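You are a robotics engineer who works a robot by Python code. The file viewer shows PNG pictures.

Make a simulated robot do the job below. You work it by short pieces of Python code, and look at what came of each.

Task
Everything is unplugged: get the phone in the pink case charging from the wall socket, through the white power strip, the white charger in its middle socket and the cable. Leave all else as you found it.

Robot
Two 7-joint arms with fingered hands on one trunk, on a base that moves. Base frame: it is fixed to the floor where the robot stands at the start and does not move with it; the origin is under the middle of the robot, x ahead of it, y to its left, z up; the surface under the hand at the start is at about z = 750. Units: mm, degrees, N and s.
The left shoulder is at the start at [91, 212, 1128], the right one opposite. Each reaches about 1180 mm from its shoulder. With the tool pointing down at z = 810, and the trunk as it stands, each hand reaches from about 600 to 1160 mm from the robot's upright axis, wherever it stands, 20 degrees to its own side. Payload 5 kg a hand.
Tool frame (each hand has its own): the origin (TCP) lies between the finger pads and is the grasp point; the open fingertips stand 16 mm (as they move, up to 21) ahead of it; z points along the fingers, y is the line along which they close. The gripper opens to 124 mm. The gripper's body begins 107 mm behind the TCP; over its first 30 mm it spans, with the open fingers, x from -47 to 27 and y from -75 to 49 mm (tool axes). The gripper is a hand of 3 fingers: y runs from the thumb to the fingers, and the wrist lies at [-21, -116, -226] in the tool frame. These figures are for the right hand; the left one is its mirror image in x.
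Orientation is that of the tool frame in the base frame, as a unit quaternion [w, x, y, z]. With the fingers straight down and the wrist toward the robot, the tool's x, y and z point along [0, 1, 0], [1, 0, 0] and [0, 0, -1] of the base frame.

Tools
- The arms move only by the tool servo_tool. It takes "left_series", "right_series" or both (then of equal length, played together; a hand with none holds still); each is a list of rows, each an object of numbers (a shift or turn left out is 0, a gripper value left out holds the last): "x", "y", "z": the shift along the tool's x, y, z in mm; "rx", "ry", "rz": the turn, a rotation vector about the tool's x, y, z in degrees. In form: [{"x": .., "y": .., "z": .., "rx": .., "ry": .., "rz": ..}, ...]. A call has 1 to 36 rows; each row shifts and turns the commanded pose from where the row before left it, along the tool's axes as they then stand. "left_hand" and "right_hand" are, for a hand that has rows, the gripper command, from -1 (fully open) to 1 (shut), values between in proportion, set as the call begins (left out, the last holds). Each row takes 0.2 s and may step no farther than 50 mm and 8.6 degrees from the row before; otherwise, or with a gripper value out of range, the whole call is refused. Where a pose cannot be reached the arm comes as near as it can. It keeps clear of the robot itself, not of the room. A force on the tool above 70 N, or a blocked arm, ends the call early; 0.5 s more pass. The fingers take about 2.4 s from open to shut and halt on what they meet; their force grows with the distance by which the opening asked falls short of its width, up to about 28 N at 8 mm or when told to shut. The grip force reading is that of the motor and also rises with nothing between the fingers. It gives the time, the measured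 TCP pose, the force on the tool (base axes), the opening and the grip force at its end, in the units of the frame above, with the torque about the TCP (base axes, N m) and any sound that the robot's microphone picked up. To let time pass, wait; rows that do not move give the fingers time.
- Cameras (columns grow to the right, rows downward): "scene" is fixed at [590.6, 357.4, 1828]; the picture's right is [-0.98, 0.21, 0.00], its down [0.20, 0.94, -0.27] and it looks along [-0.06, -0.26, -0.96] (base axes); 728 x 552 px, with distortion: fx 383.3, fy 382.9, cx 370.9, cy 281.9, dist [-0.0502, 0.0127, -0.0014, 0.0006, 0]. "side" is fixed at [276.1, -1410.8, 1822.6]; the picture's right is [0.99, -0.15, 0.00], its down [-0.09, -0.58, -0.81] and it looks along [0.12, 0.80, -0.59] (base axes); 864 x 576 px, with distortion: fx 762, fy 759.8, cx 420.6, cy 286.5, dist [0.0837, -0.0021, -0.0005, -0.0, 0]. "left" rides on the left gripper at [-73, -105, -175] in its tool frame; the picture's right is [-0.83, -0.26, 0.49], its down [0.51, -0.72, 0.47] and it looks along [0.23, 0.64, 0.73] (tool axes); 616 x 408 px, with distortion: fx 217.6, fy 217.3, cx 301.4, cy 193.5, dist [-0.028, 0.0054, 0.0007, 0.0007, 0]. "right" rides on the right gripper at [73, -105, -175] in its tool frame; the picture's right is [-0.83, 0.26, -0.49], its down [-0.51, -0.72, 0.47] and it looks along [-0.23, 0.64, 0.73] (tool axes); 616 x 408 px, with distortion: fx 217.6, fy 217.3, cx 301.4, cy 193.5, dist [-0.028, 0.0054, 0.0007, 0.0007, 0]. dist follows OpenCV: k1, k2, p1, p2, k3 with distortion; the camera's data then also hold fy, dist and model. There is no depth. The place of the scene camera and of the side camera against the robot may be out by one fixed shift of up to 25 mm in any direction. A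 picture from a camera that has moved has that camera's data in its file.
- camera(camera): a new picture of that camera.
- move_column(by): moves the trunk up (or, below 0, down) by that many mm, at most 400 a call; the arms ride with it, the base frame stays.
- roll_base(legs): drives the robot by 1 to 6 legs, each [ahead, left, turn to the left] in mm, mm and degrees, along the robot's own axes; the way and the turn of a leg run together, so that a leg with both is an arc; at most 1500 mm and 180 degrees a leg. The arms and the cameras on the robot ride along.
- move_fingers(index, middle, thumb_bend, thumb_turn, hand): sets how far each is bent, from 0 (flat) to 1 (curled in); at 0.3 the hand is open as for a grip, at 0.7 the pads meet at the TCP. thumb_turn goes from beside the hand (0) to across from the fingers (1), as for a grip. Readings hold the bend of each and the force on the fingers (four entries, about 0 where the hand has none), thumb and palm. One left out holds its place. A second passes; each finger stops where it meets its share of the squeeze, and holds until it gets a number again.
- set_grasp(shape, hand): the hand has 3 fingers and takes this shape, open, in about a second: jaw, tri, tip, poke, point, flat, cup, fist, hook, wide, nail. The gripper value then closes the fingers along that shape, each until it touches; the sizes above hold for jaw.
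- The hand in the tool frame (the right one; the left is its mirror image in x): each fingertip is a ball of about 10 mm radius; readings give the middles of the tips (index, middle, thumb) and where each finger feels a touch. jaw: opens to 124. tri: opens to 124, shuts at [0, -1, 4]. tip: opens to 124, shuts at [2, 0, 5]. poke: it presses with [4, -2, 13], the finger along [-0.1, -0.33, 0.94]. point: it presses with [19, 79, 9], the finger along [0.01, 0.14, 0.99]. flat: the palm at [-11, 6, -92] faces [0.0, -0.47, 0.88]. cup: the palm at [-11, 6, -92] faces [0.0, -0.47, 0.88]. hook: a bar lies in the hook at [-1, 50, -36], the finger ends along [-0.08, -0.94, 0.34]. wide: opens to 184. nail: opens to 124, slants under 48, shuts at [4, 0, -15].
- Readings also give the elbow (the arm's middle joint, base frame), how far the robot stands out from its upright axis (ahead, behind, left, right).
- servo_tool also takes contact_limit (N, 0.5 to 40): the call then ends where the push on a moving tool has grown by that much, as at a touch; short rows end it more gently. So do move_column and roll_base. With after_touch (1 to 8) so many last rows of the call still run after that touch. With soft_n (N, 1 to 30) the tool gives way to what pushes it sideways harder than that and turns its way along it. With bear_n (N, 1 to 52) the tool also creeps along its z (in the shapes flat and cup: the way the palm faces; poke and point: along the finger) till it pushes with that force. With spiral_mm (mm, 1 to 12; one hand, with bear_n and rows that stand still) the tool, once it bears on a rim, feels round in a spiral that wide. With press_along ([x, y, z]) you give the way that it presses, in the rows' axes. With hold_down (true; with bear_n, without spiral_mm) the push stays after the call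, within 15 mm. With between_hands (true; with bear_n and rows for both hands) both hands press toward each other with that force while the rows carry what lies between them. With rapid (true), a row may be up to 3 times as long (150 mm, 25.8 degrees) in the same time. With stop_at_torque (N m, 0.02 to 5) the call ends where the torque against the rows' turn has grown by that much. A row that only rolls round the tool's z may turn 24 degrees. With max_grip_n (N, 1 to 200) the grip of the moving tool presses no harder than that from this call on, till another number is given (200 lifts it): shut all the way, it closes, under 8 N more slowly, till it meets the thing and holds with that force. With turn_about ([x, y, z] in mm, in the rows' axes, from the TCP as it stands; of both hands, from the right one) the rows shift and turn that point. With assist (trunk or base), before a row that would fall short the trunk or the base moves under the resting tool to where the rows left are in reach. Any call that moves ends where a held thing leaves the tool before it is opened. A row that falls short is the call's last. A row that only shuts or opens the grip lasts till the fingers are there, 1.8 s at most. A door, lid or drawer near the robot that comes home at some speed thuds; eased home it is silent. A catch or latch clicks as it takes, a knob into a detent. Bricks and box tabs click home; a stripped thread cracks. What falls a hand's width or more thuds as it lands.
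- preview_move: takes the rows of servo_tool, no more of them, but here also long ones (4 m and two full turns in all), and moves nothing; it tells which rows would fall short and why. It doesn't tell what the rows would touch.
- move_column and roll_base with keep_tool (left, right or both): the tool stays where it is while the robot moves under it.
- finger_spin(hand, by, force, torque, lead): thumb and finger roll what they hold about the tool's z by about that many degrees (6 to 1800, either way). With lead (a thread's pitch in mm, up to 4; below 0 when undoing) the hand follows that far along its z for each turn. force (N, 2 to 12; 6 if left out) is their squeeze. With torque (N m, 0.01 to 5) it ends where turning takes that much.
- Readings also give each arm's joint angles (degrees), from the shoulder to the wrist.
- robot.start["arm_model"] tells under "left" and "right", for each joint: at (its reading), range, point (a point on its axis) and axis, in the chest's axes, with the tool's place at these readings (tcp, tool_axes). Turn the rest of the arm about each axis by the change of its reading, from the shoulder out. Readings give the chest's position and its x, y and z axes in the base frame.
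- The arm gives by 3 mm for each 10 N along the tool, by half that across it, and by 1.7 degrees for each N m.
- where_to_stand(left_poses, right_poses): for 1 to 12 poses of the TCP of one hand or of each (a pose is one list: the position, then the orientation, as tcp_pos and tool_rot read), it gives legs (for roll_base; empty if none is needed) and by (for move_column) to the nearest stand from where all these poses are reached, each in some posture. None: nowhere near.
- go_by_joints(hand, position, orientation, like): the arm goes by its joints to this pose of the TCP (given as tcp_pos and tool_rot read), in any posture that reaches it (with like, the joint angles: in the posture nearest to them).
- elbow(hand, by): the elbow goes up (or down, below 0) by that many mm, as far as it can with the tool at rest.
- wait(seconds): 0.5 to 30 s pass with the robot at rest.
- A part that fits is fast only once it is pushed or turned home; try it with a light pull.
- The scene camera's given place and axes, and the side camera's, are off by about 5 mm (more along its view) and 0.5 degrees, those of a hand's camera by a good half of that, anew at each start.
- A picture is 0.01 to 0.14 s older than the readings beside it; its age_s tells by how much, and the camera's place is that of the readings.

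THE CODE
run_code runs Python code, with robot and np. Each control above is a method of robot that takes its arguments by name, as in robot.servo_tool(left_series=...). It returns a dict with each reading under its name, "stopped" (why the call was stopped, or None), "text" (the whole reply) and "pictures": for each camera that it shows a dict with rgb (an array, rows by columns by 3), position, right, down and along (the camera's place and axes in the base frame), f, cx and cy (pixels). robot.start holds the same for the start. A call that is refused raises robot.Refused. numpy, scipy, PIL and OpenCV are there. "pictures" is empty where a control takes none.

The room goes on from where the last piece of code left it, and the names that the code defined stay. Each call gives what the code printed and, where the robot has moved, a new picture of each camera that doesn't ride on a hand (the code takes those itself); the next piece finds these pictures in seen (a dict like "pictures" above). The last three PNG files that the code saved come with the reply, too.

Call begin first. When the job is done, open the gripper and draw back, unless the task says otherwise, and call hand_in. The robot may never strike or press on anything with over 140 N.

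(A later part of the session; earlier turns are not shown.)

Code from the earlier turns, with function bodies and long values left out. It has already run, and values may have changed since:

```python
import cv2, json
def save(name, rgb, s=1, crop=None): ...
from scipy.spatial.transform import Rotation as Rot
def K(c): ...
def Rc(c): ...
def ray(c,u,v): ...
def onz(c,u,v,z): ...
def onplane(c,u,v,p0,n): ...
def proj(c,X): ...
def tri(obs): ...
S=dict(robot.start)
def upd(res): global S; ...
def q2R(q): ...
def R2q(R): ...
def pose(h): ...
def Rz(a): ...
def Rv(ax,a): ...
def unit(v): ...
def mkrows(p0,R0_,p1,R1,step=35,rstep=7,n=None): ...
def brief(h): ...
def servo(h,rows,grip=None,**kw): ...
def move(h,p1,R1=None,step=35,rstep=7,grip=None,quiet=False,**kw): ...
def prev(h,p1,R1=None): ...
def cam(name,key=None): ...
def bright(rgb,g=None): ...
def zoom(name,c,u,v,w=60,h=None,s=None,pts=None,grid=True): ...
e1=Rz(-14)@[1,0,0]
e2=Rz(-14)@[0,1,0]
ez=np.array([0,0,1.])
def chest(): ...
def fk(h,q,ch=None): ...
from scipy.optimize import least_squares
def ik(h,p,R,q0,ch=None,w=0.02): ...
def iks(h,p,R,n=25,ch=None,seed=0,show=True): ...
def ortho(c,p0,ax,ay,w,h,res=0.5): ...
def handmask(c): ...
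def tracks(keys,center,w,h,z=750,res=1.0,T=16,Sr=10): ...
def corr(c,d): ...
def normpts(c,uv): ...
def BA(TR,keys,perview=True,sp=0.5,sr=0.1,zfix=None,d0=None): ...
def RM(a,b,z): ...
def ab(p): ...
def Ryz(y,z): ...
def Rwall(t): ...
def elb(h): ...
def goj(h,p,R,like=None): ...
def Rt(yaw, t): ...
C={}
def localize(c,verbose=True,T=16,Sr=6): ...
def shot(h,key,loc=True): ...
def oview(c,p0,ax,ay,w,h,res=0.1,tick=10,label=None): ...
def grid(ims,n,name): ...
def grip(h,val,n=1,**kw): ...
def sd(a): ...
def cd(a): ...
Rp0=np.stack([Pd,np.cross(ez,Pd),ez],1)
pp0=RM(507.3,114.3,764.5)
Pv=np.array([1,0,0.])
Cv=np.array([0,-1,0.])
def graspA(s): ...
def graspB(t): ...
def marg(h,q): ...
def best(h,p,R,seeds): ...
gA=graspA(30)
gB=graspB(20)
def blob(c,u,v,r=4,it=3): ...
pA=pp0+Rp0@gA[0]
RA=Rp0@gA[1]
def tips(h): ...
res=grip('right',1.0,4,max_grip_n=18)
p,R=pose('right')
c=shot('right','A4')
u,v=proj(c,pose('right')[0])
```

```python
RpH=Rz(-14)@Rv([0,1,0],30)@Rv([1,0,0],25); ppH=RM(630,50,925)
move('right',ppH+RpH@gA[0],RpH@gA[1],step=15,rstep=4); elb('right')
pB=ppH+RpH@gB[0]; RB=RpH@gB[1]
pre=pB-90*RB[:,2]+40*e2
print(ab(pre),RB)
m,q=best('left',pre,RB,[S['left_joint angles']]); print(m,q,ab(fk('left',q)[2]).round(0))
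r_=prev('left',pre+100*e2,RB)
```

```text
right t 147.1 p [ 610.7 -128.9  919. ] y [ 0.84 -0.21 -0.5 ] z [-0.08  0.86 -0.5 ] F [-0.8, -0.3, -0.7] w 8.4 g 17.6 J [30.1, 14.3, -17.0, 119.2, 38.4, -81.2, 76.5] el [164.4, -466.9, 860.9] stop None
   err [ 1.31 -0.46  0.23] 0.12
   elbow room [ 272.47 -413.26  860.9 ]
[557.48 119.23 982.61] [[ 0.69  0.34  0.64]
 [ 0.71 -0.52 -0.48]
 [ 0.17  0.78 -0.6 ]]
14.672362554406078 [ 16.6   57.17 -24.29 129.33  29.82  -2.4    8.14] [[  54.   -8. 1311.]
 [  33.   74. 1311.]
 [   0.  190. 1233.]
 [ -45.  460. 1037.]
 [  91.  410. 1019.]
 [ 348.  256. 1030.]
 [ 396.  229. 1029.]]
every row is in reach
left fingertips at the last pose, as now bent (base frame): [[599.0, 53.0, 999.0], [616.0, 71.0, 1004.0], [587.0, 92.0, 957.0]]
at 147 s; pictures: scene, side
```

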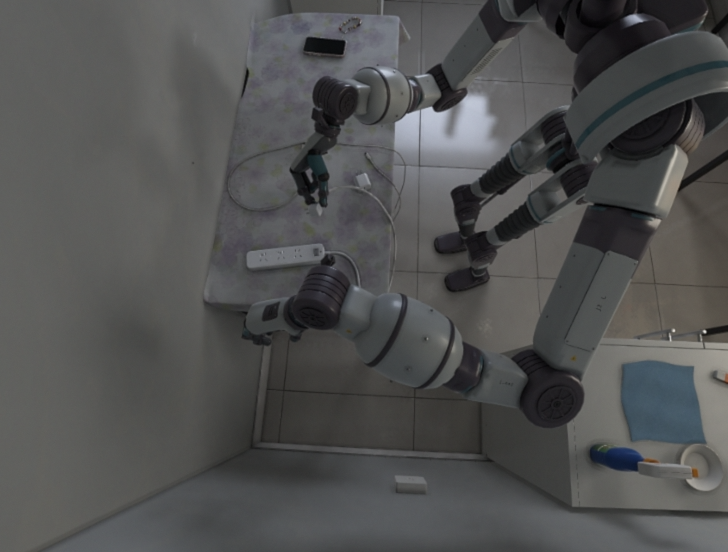

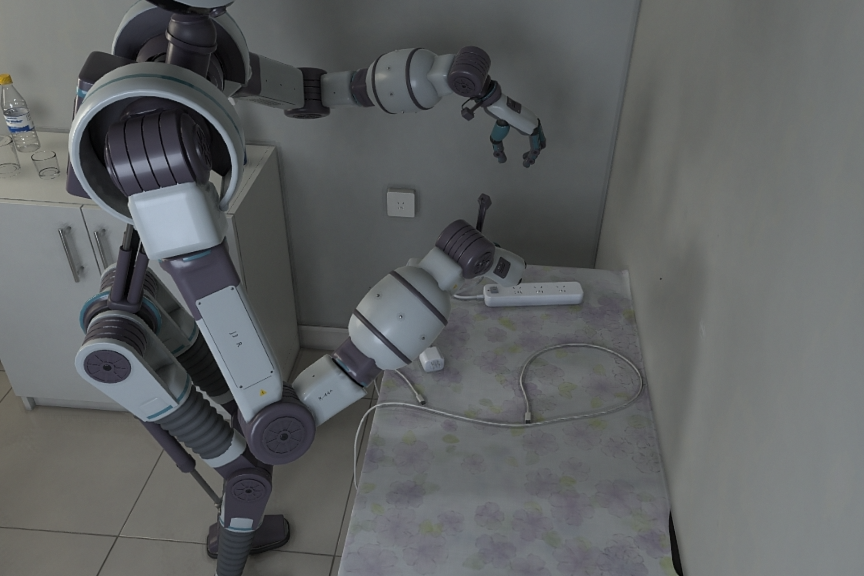

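```python
grip('left',0.1)
p0,R0_=pose('left')
Rm=R0_@Rot.from_rotvec(0.5*Rot.from_matrix(R0_.T@RB).as_rotvec()).as_matrix()
move('left',RM(650,270,1000),Rm); elb('left')
move('left',pre+30*e2,RB,step=25,rstep=5); elb('left')
cl=shot('left','H1'); cr=shot('right','H2')
def boxpts(hx,hy,hz,r=0): 
    return np.array([[sx*hx,sy*hy,sz*hz] for sx in(-1,1) for sy in(-1,1) for sz in(-1,1)],float)
BE=[(0,1),(2,3),(4,5),(6,7),(0,2),(1,3),(4,6),(5,7),(0,4),(1,5),(2,6),(3,7)]
def rrect(hy,hz,r,n=5):
    out=[]
    for k,(sy,sz) in enumerate([(1,1),(-1,1),(-1,-1),(1,-1)]):
        for a in np.linspace(0,90,n)+90*k: out.append([sy*(hy-r)+r*cd(a),sz*(hz-r)+r*sd(a)])
    return np.array(out)
def prism(x0,x1,hy,hz,r,oy=0,oz=0):
    q=rrect(hy,hz,r)+[oy,oz]; return [np.c_[np.full(len(q),x0),q],np.c_[np.full(len(q),x1),q]]
PLUG=[prism(-13,13,13,15,6),prism(13,29,3.2,.75,.1,0,6.35),prism(13,29,3.2,.75,.1,0,-6.35)]
def overlay(c,model,p,R,w=45,s=None,center=None,label=None,thin=True):
    u,v=proj(c,p if center is None else center); s=s or int(600/(2*w))
    x0,y0=int(round(u))-w,int(round(v))-w
    pad=cv2.copyMakeBorder(c['rgb'],200,200,200,200,cv2.BORDER_REPLICATE)
    im=cv2.resize(bright(pad[y0+200:y0+200+2*w,x0+200:x0+200+2*w]),None,fx=s,fy=s,interpolation=cv2.INTER_CUBIC)
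    for part in model:
        allp=[]
        for ring in part:
            q=(proj(c,ring@R.T+p)-[x0,y0]+.5)*s; allp.append(q)
            cv2.polylines(im,[np.round(q*8).astype(np.int32)],True,(255,0,0),1,cv2.LINE_AA,3)
        hull=cv2.convexHull(np.round(np.vstack(allp)*8).astype(np.int32)); cv2.polylines(im,[hull],True,(0,255,0),1,cv2.LINE_AA,3)
    st=10
    for x in range((x0//st+1)*st,x0+2*w,st):
        X=int((x-x0+.5)*s); cv2.line(im,(X,0),(X,8),(255,255,0),1); cv2.putText(im,str(x),(X-12,20),0,0.4,(255,255,0),1)
    for y in range((y0//st+1)*st,y0+2*w,st):
        Y=int((y-y0+.5)*s); cv2.line(im,(0,Y),(8,Y),(255,255,0),1); cv2.putText(im,str(y),(10,Y+4),0,0.4,(255,255,0),1)
    if label: cv2.putText(im,label,(50,im.shape[0]-10),0,0.6,(255,0,0),2)
    return im
grid([overlay(c,PLUG,ppH,RpH,35,9) for c in (cl,cr)],2,'z1.png'); save('l.png',cl['rgb'],2)
```

```text
left t 149.5 p [696.3 105.5 999.3] y [ 0.75 -0.49  0.43] z [ 0.46 -0.09 -0.89] F [0.0, 0.0, -0.4] w 53.8 g 0.0 J [39.2, 58.3, -25.7, 121.7, 39.8, -42.6, 14.8] el [168.2, 462.2, 1070.7] stop None
   err [ 0.29  0.77 -0.7 ] 0.28
   elbow room [  51.39  489.16 1070.7 ]
left t 151.5 p [577.6   9.3 983.1] y [ 0.34 -0.52  0.79] z [ 0.64 -0.48 -0.59] F [0.1, -0.3, 0.0] w 53.8 g 0.0 J [16.4, 61.5, -24.0, 127.4, 32.9, 2.3, 8.3] el [70.1, 474.1, 1068.6] stop None
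   err [ 0.58 -0.63  0.49] 0.29
   elbow room [ -46.68  476.98 1068.6 ]
localize 180 [ 0.25 -0.26 -1.7  -0.07  0.01  0.14] res 0.14
localize 185 [ 0.24 -0.49  1.1  -0.02  0.04 -0.04] res 0.14
at 152 s; pictures: scene, side, z1.png, l.png
```

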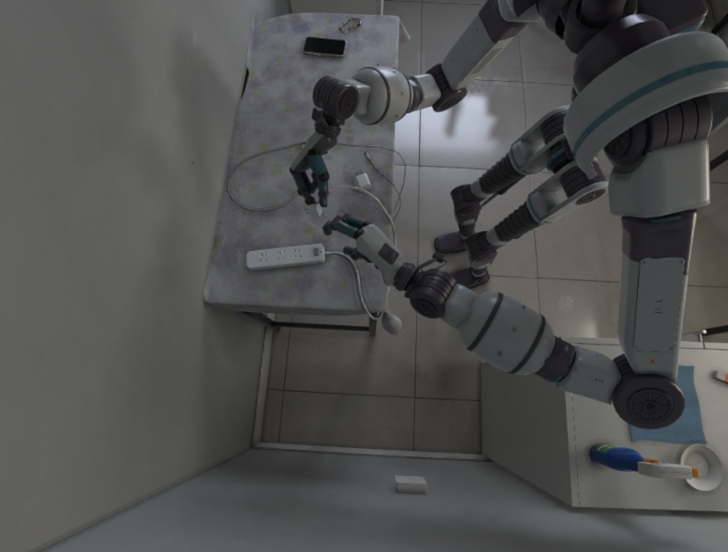

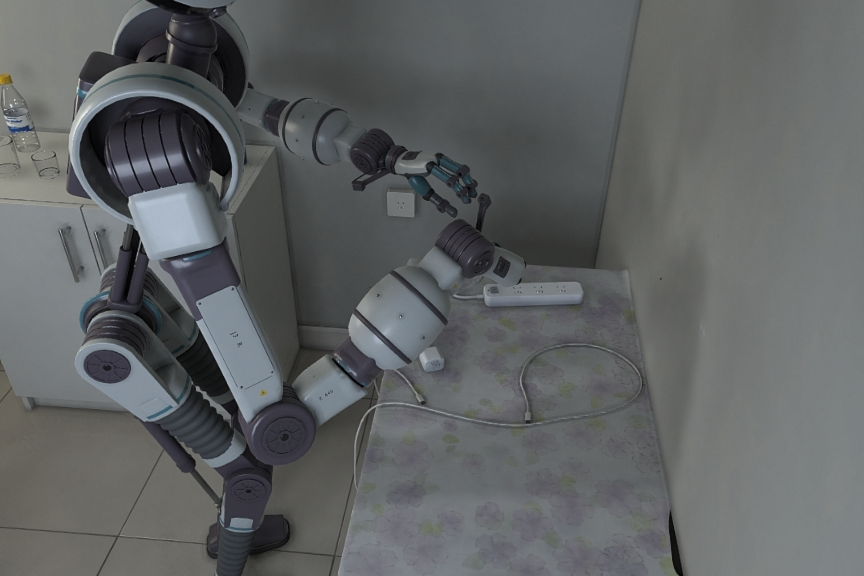

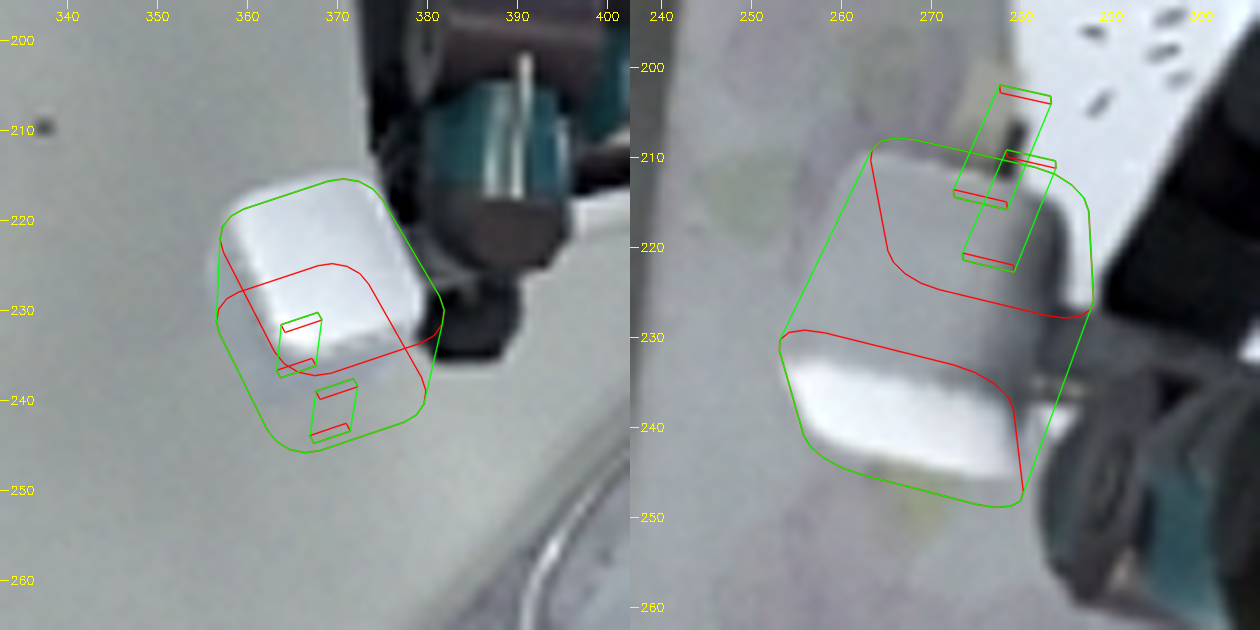

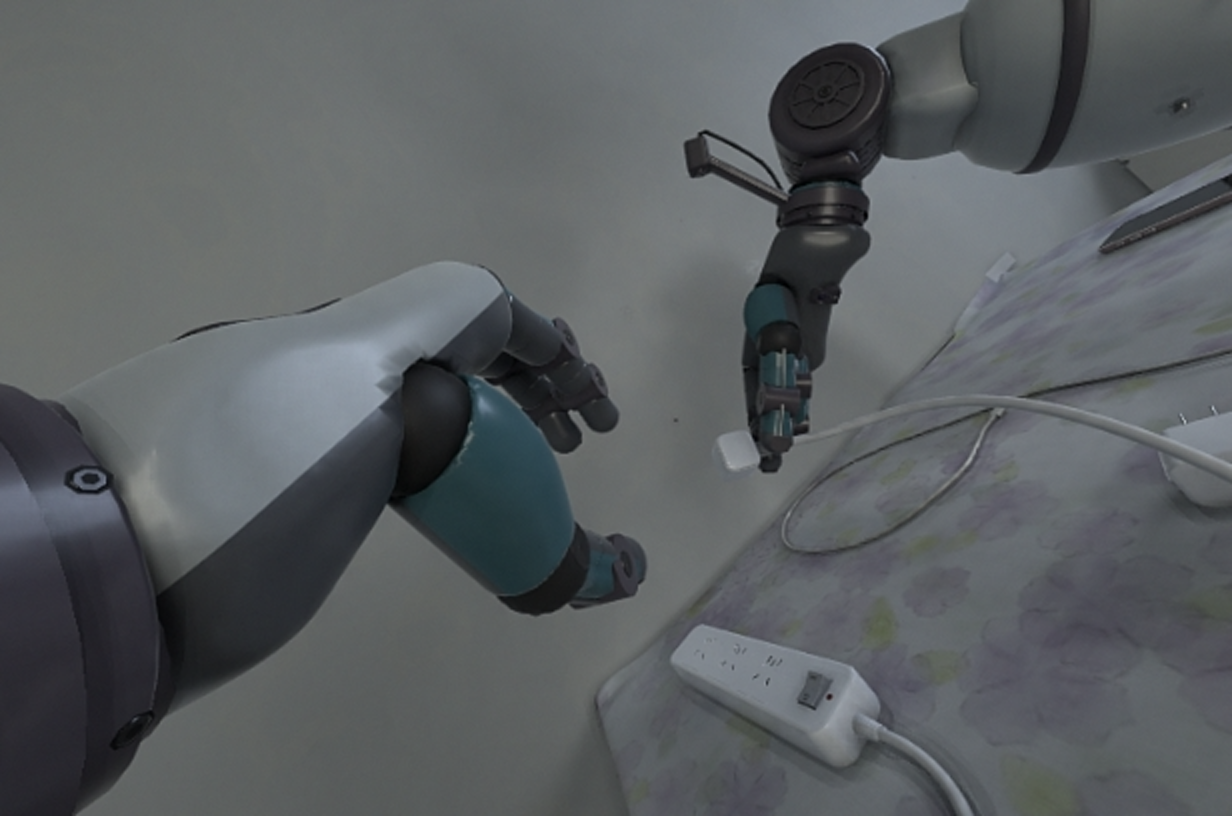

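```python
def rbox(hx,hy,hz,r,re,n=6):
    rings=[]
    for sg in(-1,1):
        for a in (0,30,60,90):
            q=rrect(hy-re*(1-cd(a)),hz-re*(1-cd(a)),max(r-re*(1-cd(a)),0.1),n)
            rings.append(np.c_[np.full(len(q),sg*(hx-re+re*sd(a))),q])
    return rings
def sildist(c,pts3,uv):
    q=proj(c,pts3).astype(np.float64)
    from scipy.spatial import ConvexHull
    H=ConvexHull(q); E=H.equations
    return (np.array(uv)@E[:,:2].T+E[:,2]).max(1)
def fitpose(p0,R0_,sil=[],pts=[],sp=5,sr=15,extra=None):
    def pr(x): return p0+x[:3],R0_@Rot.from_rotvec(np.radians(x[3:6])).as_matrix()
    def f(x):
        p,R=pr(x); r=[]
        for c,M,uv in sil: r.append(sildist(c,M@R.T+p,uv)/0.5)
        for c,m,uv in pts: r.append((proj(c,R@np.array(m,float)+p)-uv)/0.4)
        r.append(x[:3]/sp); r.append(x[3:6]/np.array(sr))
        return np.concatenate(r)
    s=least_squares(f,np.zeros(6),diff_step=None,loss='soft_l1'); cov=np.linalg.inv(s.jac.T@s.jac)
    print('fit d',R0_.T@s.x[:3],'rot',s.x[3:],'sd',np.sqrt(np.diag(cov)),'rms',np.sqrt(np.mean(s.fun**2)).round(2))
    return pr(s.x)
def px(lst,x0,y0,s,ox=0,oy=0): return (np.array(lst,float)-[ox,oy])/s-.5+[x0,y0]
PB=rbox(13,13,14.5,6,2.5); PBp=np.vstack(PB)
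PLUG=[[PB[3],PB[7],PB[0],PB[4]]]+PLUG[1:]
grid([overlay(C[k],PLUG,pp0,Rp0,35,6,label=k) for k in ['L2','L5','R7','R8','R9','A1']],3,'z2.png')
silR=px([(900,153),(960,164),(1020,180),(1055,203),(1065,240),(780,355),(800,420),(830,443),(900,462),(1000,480)],237,193,9,630)
silL=px([(240,192),(330,170),(385,205),(420,290),(210,270),(245,390),(280,410)],335,196,9)
ppF,RpF=fitpose(ppH,RpH,[(cr,PBp,silR),(cl,PBp,silL)],[(cr,[29,3.2,6.35],px((968,60),237,193,9,630)),(cr,[29,-3.2,-6.35],px((1025,123),237,193,9,630))])
grid([overlay(c,PLUG,ppF,RpF,35,9) for c in (cl,cr)],2,'z1.png')
```

```text
fit d [-1.84  0.11  3.34] rot [  2.86 -10.61   4.78] sd [0.29 0.37 0.36 2.09 1.18 0.86] rms 1.45
at 152 s; pictures: z2.png, z1.png
```

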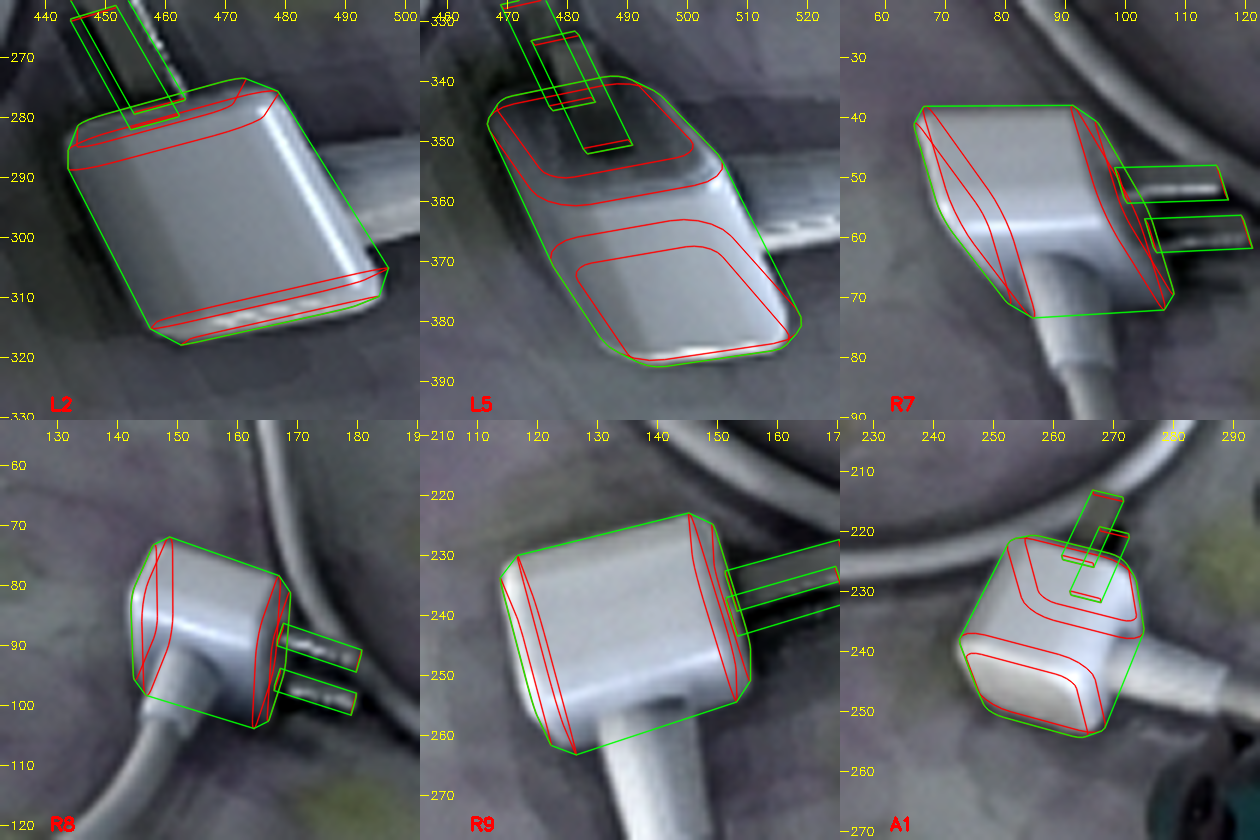

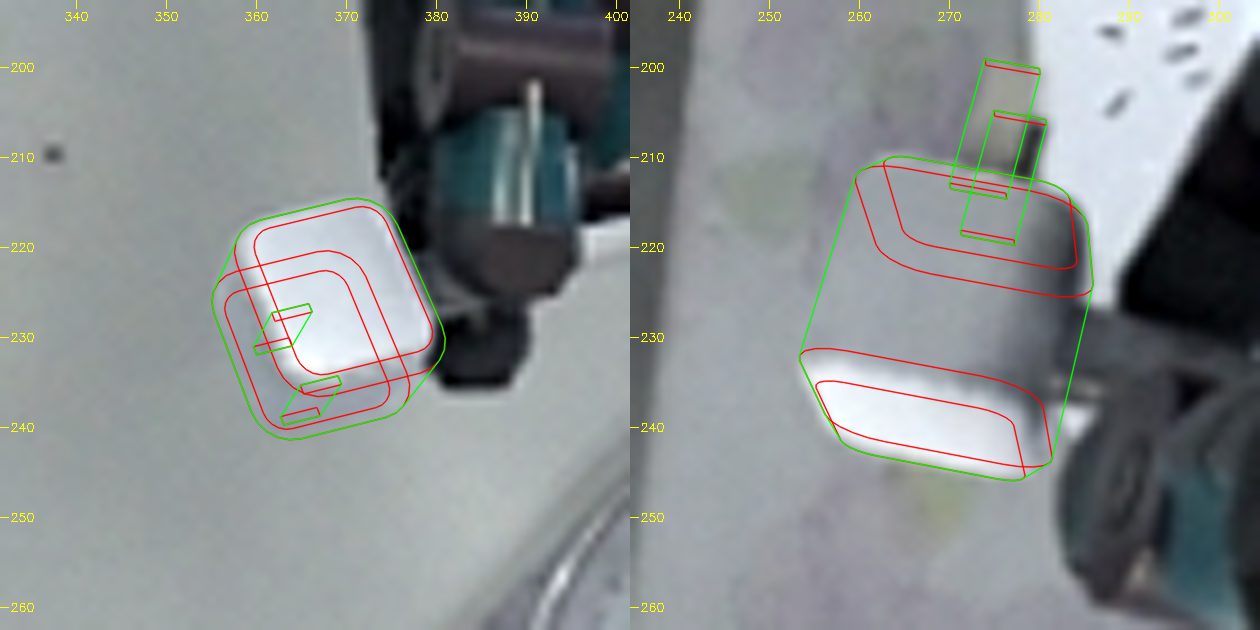

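```python
pB=ppF+RpF@(gB[0]+0.5*Cv); RB=RpF@gB[1]
move('left',pB-45*RB[:,2],RB,step=15,rstep=4)
move('left',pB,RB,step=10,contact_limit=3)
print((tips('left')-ppF)@RpF, (tips('right')-ppF)@RpF)
cl=shot('left','H3'); cr=shot('right','H4')
grid([overlay(c,PLUG,ppF,RpF,60,5) for c in (cl,cr)],2,'z1.png')
```

```text
left t 153.4 p [583.7 -79.  950.8] y [ 0.16 -0.52  0.84] z [ 0.74 -0.5  -0.45] F [-0.4, 0.2, -0.7] w 53.8 g 0.0 J [19.3, 46.9, -31.5, 122.7, 22.3, 6.4, -1.9] el [80.0, 399.7, 971.0] stop None
   err [ 0.08  1.03 -0.54] 0.41
left t 155.6 p [ 618.2 -103.2  932.5] y [ 0.15 -0.52  0.84] z [ 0.74 -0.5  -0.45] F [0.4, -0.5, -0.3] w 53.8 g 0.1 J [25.6, 43.9, -36.7, 117.1, 21.5, 7.1, -1.4] el [114.4, 378.7, 956.6] stop None
   err [ 1.31 -0.51  1.27] 0.14
[[ -5.75 -10.63  37.86]
 [  2.72  12.36  40.33]
 [ -2.18  -0.11 -37.86]] [[  9.13 -25.42  -1.64]
 [ -0.18 -72.05  59.18]
 [-14.33 -25.52   2.4 ]]
localize 209 [ 0.63 -0.58 -1.4  -0.1   0.09  0.07] res 0.12
localize 176 [ 0.33 -0.79  1.22 -0.04  0.05 -0.03] res 0.12
at 156 s; pictures: scene, side, z1.png
```

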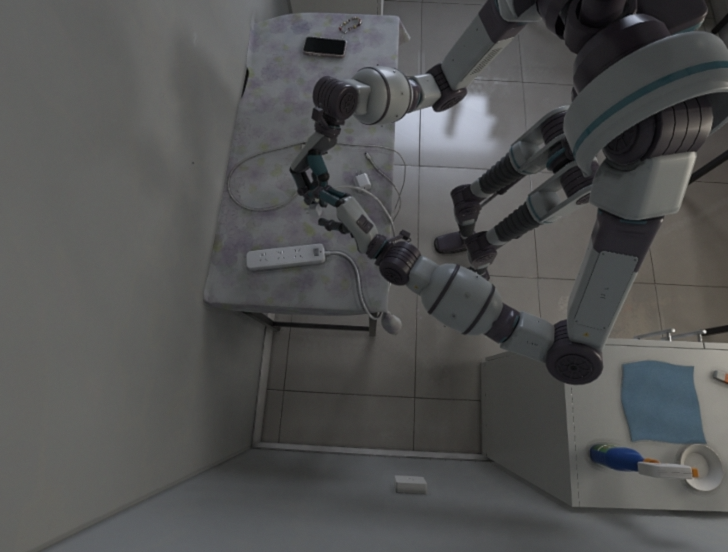

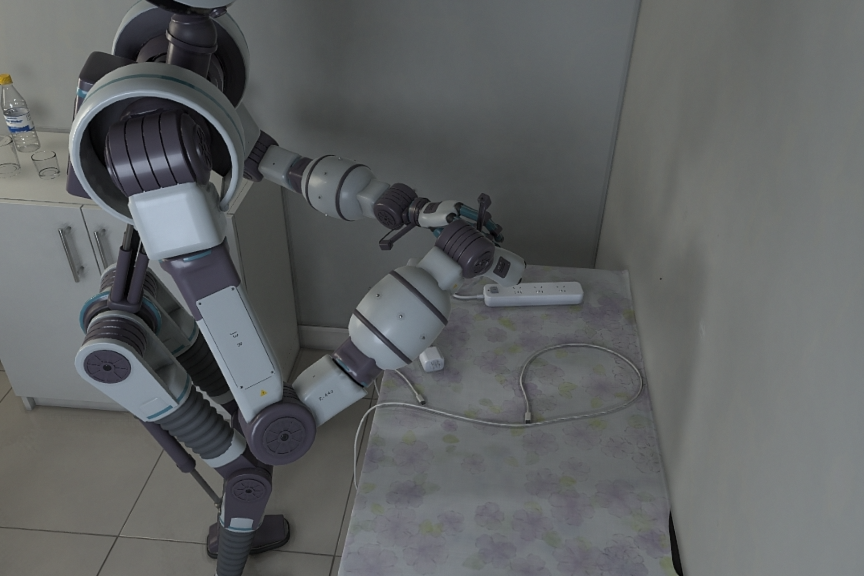

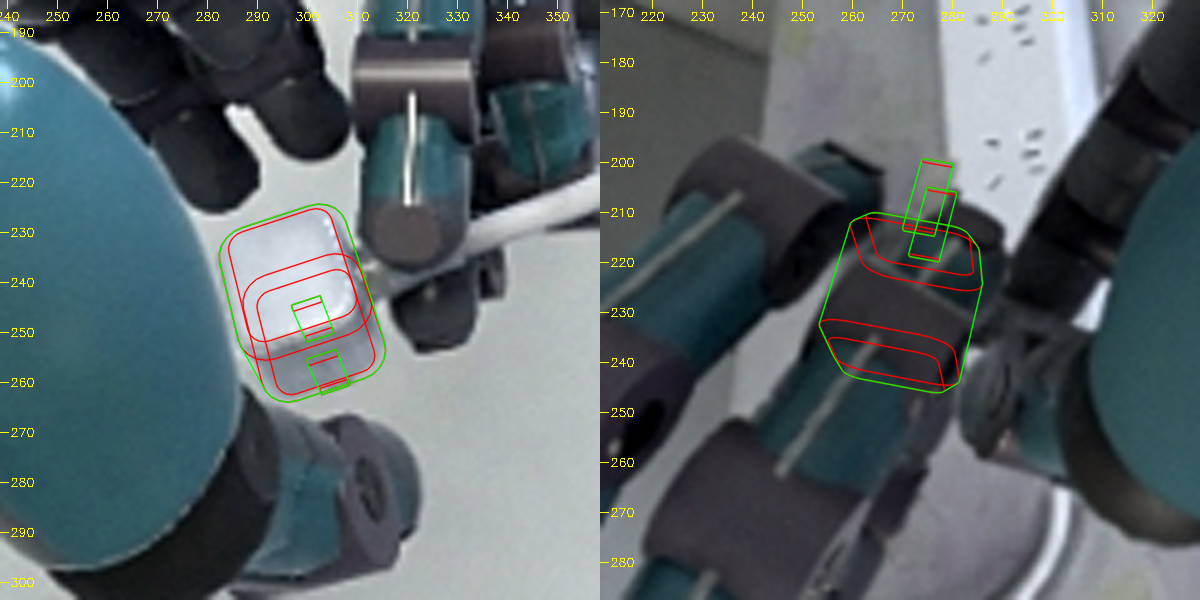

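```python
p,R=pose('left'); move('left',p+RpF@[-1.2,-0.5,0],R,quiet=True)
def hand(h): print(h,{k[len(h)+1:]:S[k] for k in [h+'_width',h+'_gripper_force',h+'_finger forces',h+'_fingertips',h+'_touch',h+'_ft_force',h+'_moment'] if k in S})
S.pop('left_touch',None)
grip('left',1.0,4,max_grip_n=14); hand('left'); hand('right')
cl=shot('left','H5'); grid([overlay(cl,PLUG,ppF,RpF,60,5)],1,'z1.png')
```

```text
left {'width': 22.0, 'gripper_force': 10.5, 'finger forces': [3.9, 4.7, 0.0, 0.1, 8.9, 0.0], 'fingertips': [[-11.0, 17.8, 5.3], [13.2, 20.9, 5.4], [0.3, -21.8, 4.1]], 'touch': [[-10.0, 12.7, 2.6], [11.6, 12.8, 4.9], [0.2, -14.3, 3.1]], 'ft_force': [0.5, -0.7, 0.0], 'moment': [0.01, -0.05, 0.0]}
right {'width': 8.5, 'gripper_force': 18.0, 'finger forces': [15.1, 0.0, 0.0, 0.0, 16.6, 0.0], 'fingertips': [[2.4, 12.5, 3.5], [-13.3, -3.4, -70.4], [0.3, -11.2, 2.7]], 'touch': [[2.4, 7.0, 2.8], None, [1.9, -4.3, 2.1]], 'ft_force': [-0.1, 0.1, 0.2], 'moment': [-0.02, -0.02, 0.01]}
localize 210 [ 0.62 -0.1  -0.81 -0.01 -0.02  0.24] res 0.11
at 158 s; pictures: scene, side, z1.png
```

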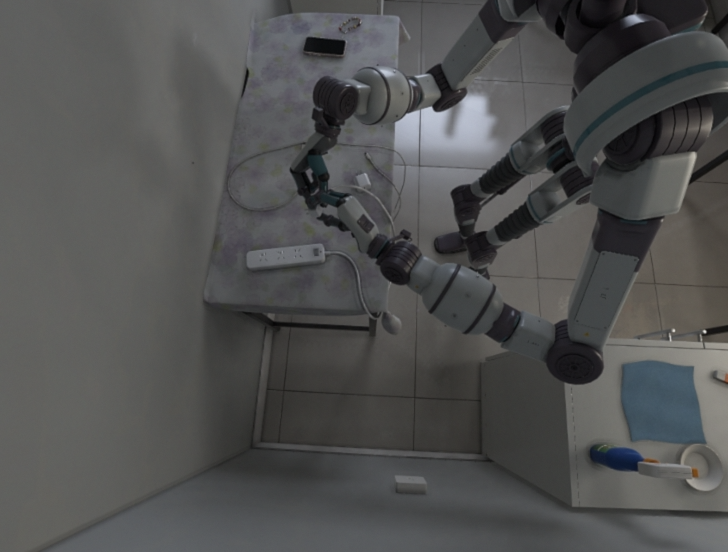

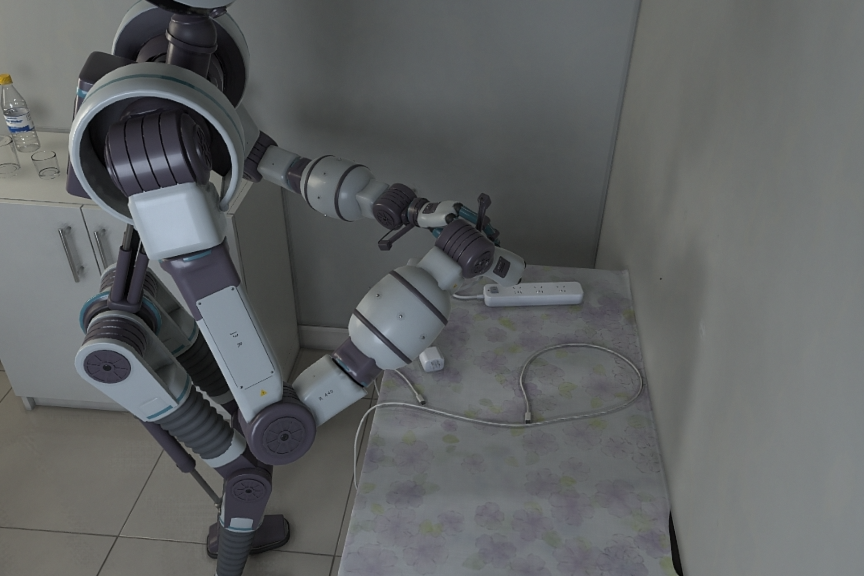

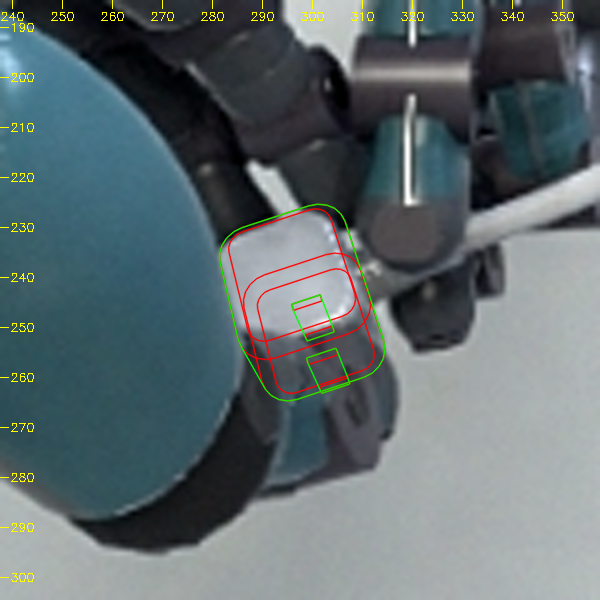

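```python
grip('left',1.0,3,max_grip_n=24); hand('left')
grip('right',0.55,3); hand('right'); hand('left')
p,R=pose('right'); move('right',p-50*R[:,2]+10*RpF@Cv,R,step=10,contact_limit=4)
hand('left')
cl=shot('left','H6'); cr=shot('right','H7')
grid([overlay(c,PLUG,ppF,RpF,40,8) for c in (cl,cr)],2,'z1.png')
```

```text
left {'width': 21.9, 'gripper_force': 16.5, 'finger forces': [7.2, 8.2, 0.0, 0.0, 16.2, 0.0], 'fingertips': [[-12.5, 17.1, 5.1], [12.7, 19.9, 5.1], [-1.0, -21.5, 3.1]], 'touch': [[-8.0, 12.0, 3.6], [11.4, 12.8, 4.5], [-0.7, -13.6, 3.6]], 'ft_force': [1.4, -0.8, -0.3], 'moment': [0.01, -0.06, 0.03]}
right {'width': 30.7, 'gripper_force': 0.0, 'finger forces': [0.1, 0.1, 0.1, 0.0, 0.0, 0.0], 'fingertips': [[1.8, 23.1, 5.5], [-11.9, -4.8, -58.6], [-0.1, -25.2, 2.7]], 'touch': [[4.1, 7.3, 2.8], None, [2.1, -4.3, 0.9]], 'ft_force': [-0.1, -0.3, 0.5], 'moment': [-0.02, 0.0, 0.01]}
left {'width': 20.6, 'gripper_force': 17.2, 'finger forces': [6.0, 8.1, 0.0, 0.0, 15.2, 0.0], 'fingertips': [[-12.7, 17.2, 4.1], [13.8, 21.1, 5.4], [-1.0, -21.5, 3.1]], 'touch': [[-8.1, 12.0, 3.1], [11.0, 13.9, 5.8], [0.3, -14.3, 3.5]], 'ft_force': [-0.8, 0.9, -1.2], 'moment': [-0.02, -0.03, -0.06]}
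right t 163.8 p [ 610.9 -179.6  939.9] y [ 0.84 -0.21 -0.5 ] z [-0.08  0.86 -0.5 ] F [-0.2, -0.9, -1.2] w 30.7 g 0.2 J [30.1, 18.0, -12.4, 120.8, 43.9, -83.3, 75.3] el [165.1, -500.5, 865.0] stop None
   err [ 0.14  0.71 -0.13] 0.0
left {'width': 20.6, 'gripper_force': 16.8, 'finger forces': [6.2, 8.0, 0.1, 0.1, 15.1, 0.0], 'fingertips': [[-12.7, 17.2, 4.1], [13.8, 21.1, 5.4], [-1.0, -21.5, 3.1]], 'touch': [[-8.6, 11.8, 2.5], [10.3, 14.4, 4.4], [0.5, -13.9, 3.6]], 'ft_force': [-0.8, -0.1, 0.4], 'moment': [0.0, -0.02, 0.0]}
localize 214 [ 0.43 -0.19 -0.78 -0.02  0.    0.24] res 0.11
localize 168 [ 0.55 -0.06  0.1  -0.02  0.18 -0.03] res 0.11
at 164 s; pictures: scene, side, z1.png
```

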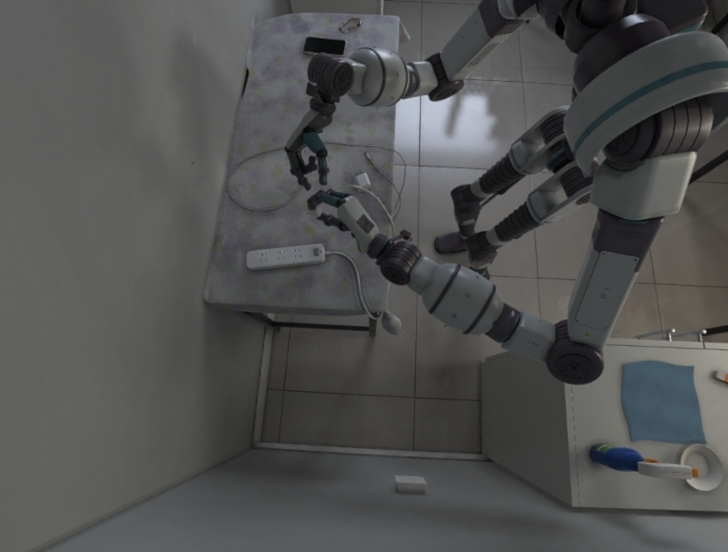

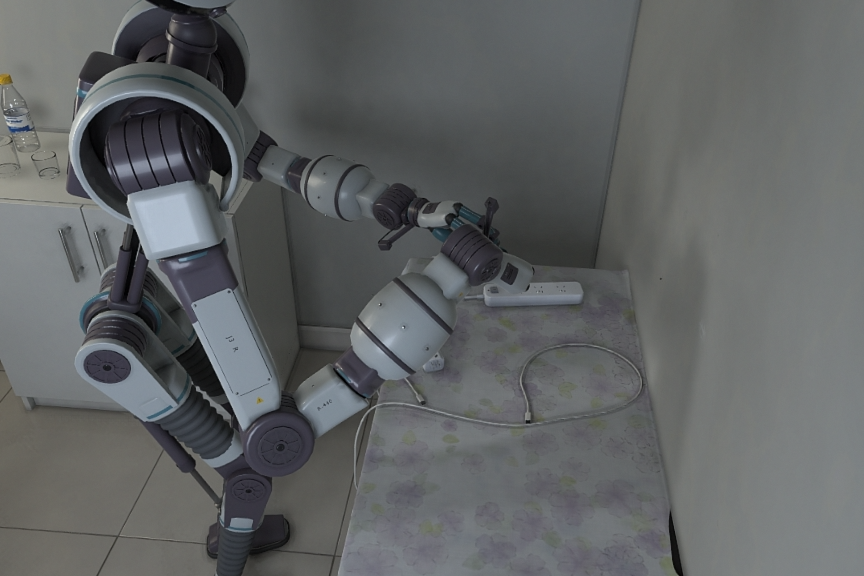

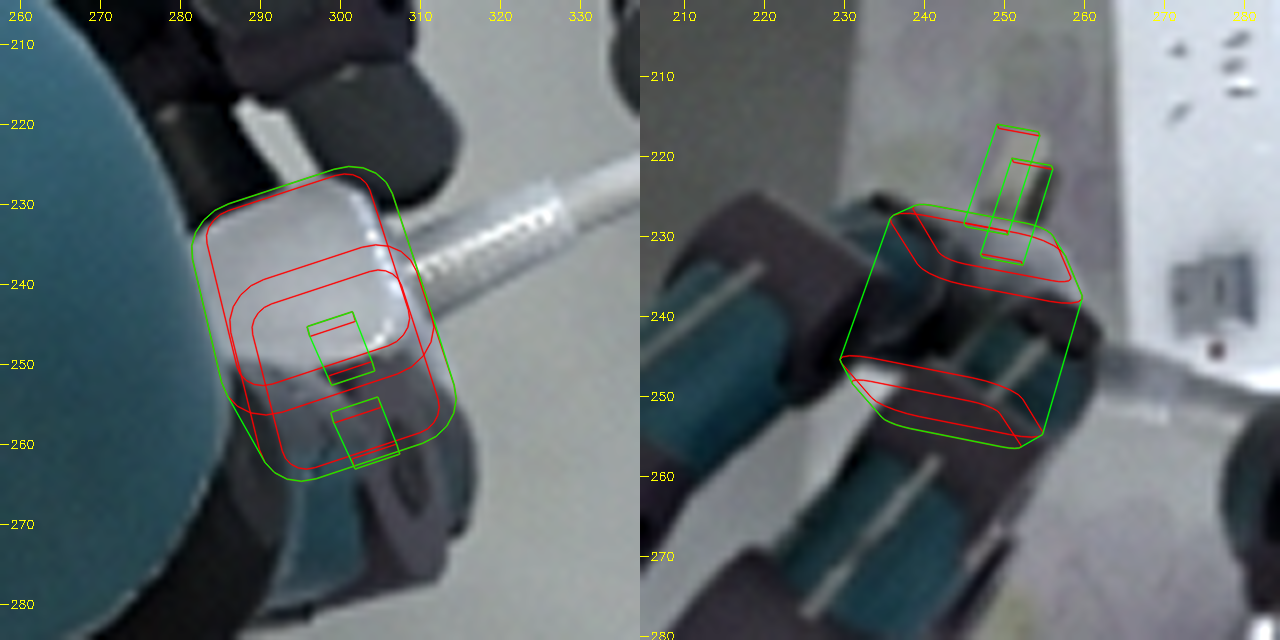

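```python
grip('left',1.0,3,max_grip_n=200); hand('left')
p,R=pose('right'); move('right',p-60*R[:,2]+[0,0,20],R,quiet=True)
# plug pose in the left tool frame (first guess)
pl,Rl=pose('left'); tP=Rl.T@(ppF-pl); RP=Rl.T@RpF; print(tP,RP)
def plugframe(P,Cd): P=unit(P); U=unit(np.cross(Cd,P)); return np.stack([P,np.cross(U,P),U],1)
def tool_for(pp,Rp,t,Rr): R=Rp@Rr.T; return pp-R@t,R
Rp1=plugframe(Rz(-20)@e1,-ez); pp1=RM(640,70,935)
pt,Rt_=tool_for(pp1,Rp1,tP,RP)
m,q=best('left',pt,Rt_,[S['left_joint angles']]); print(m,q,ab(fk('left',q)[2][[3,5]]).round(0))
move('left',pt,Rt_,step=15,rstep=4); elb('left'); hand('left')
def viewpose(h,target,R,loc=(110,-71,-45)):
    loc=np.array(loc,float)*([1,1,1] if h=='right' else [-1,1,1]); return target-R@loc
Rr=Ryz(e1,e2*sd(60)-ez*cd(60))
vp=viewpose('right',pp1+Rp1@[22,0,0],Rr); print(ab(vp)); m,q=best('right',vp,Rr,[S['right_joint angles']]); print(m,q,ab(fk('right',q)[2][[3,5]]).round(0))
```

```text
left {'width': 20.3, 'gripper_force': 19.0, 'finger forces': [9.2, 9.9, 0.0, 0.1, 17.7, 0.0], 'fingertips': [[-12.2, 16.0, 4.5], [12.7, 20.1, 5.1], [-0.4, -21.9, 2.7]], 'touch': [[-7.0, 11.4, 2.9], [11.9, 12.9, 4.5], [1.3, -14.2, 3.1]], 'ft_force': [-0.6, -1.0, 0.2], 'moment': [0.04, -0.02, -0.02]}
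[ 3.94 -0.99  8.5 ] [[ 0.34  0.94  0.  ]
 [-0.   -0.    1.  ]
 [ 0.94 -0.34  0.  ]]
28.739048429687244 [ 78.1   61.1  -88.44 115.26 -24.85  14.39   7.18] [[ 154.  517. 1173.]
 [ 478.  251. 1032.]]
left t 169.7 p [630.7 -82.9 934.1] y [-0.56 -0.83  0.  ] z [ 0.78 -0.53 -0.34] F [-0.2, -0.9, -0.3] w 19.7 g 25.1 J [80.2, 61.0, -91.1, 114.8, -18.9, 14.5, 1.8] el [279.3, 463.4, 1180.5] stop None
   err [ 1.06 -0.4  -0.11] 0.43
   elbow room [ 158.9  517.2 1180.5]
left {'width': 19.7, 'gripper_force': 25.1, 'finger forces': [8.4, 13.3, 0.0, 0.0, 20.6, 0.0], 'fingertips': [[-12.2, 16.0, 5.4], [13.4, 20.3, 4.4], [-1.6, -21.5, 3.3]], 'touch': [[-7.4, 12.3, 3.2], [11.7, 12.9, 3.9], [-0.4, -13.3, 2.3]], 'ft_force': [-0.2, -0.9, -0.3], 'moment': [-0.02, 0.05, 0.01]}
[731.67  46.45 817.24]
36.040163669445406 [ 27.6   13.04 -19.52  99.71  35.25 -38.28  49.4 ] [[ 253. -407.  851.]
 [ 616. -159.  912.]]
at 170 s; pictures: scene, side
```

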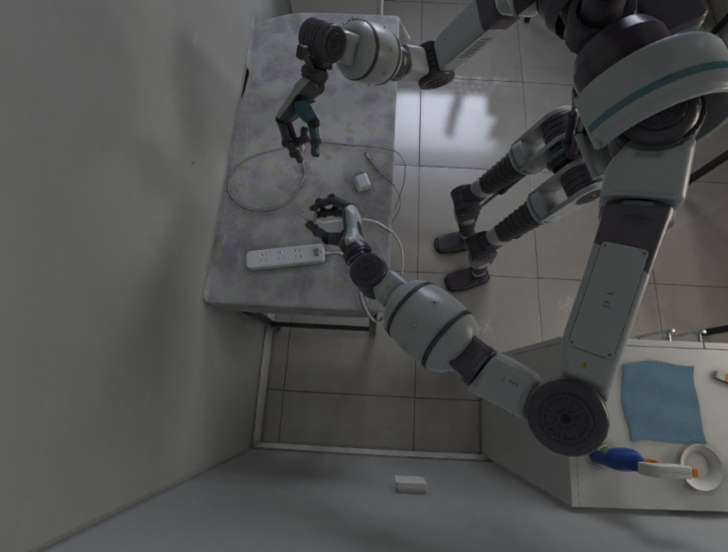

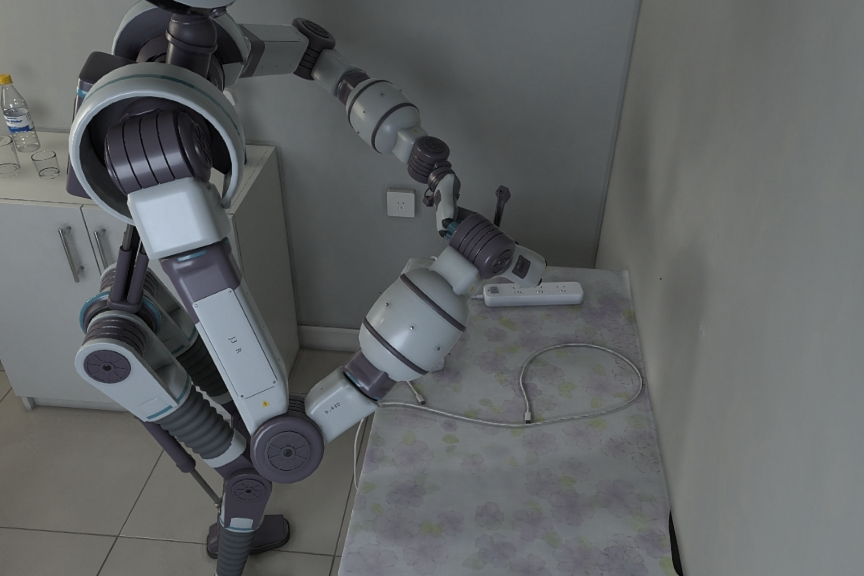

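```python
tipc=pp1+Rp1@[22,0,0]
Rr=Ryz(e1,e2*sd(60)-ez*cd(60)); vp=viewpose('right',tipc,Rr,(75,-65,15)); print(ab(vp))
move('right',vp,Rr,step=15,rstep=4,contact_limit=4); elb('right')
cl=shot('left','H8'); c1=shot('right','H9')
Rr=Ryz(e1,e2*sd(15)-ez*cd(15)); vp=viewpose('right',tipc,Rr,(85,-70,15)); print(ab(vp))
move('right',vp,Rr,step=15,rstep=4,contact_limit=4); elb('right')
c2=shot('right','H10')
grid([overlay(c,PLUG,pp1,Rp1,35,7,center=pp1+Rp1@[8,0,0]) for c in (cl,c1,c2)],3,'z1.png'); save('r.png',c1['rgb'],2)
```

```text
[725.67  11.99 877.55]
right t 176.9 p [ 706.1 -165.5  878.7] y [ 0.97 -0.24  0.  ] z [ 0.21  0.84 -0.5 ] F [0.8, 0.0, 0.5] w 30.7 g 0.1 J [26.7, 14.5, -15.0, 107.9, 37.0, -46.1, 50.2] el [140.4, -469.4, 853.5] stop None
   err [-0.92 -1.57  1.15] 0.39
   elbow room [ 249.79 -421.49  853.5 ]
localize 144 [-0.48 -0.27 -0.54 -0.05  0.01  0.06] res 0.11
localize 37 [ 0.51  0.23  0.28 -0.03  0.08 -0.02] res 0.11
[730.67 -23.51 927.49]
right t 179.8 p [ 704.4 -198.7  926.6] y [ 0.97 -0.25  0.  ] z [ 0.07  0.25 -0.97] F [-0.2, -0.5, 0.5] w 30.7 g 0.0 J [45.1, 16.1, -28.3, 114.0, 9.3, -92.3, 52.5] el [277.3, -479.4, 904.3] stop None
   err [ 1.12  0.88 -0.89] 0.43
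   elbow room [ 385.04 -398.07  904.3 ]
localize 265 [ 1.26  0.39  1.38 -0.04 -0.08  0.03] res 0.11
at 180 s; pictures: scene, side, z1.png, r.png
```

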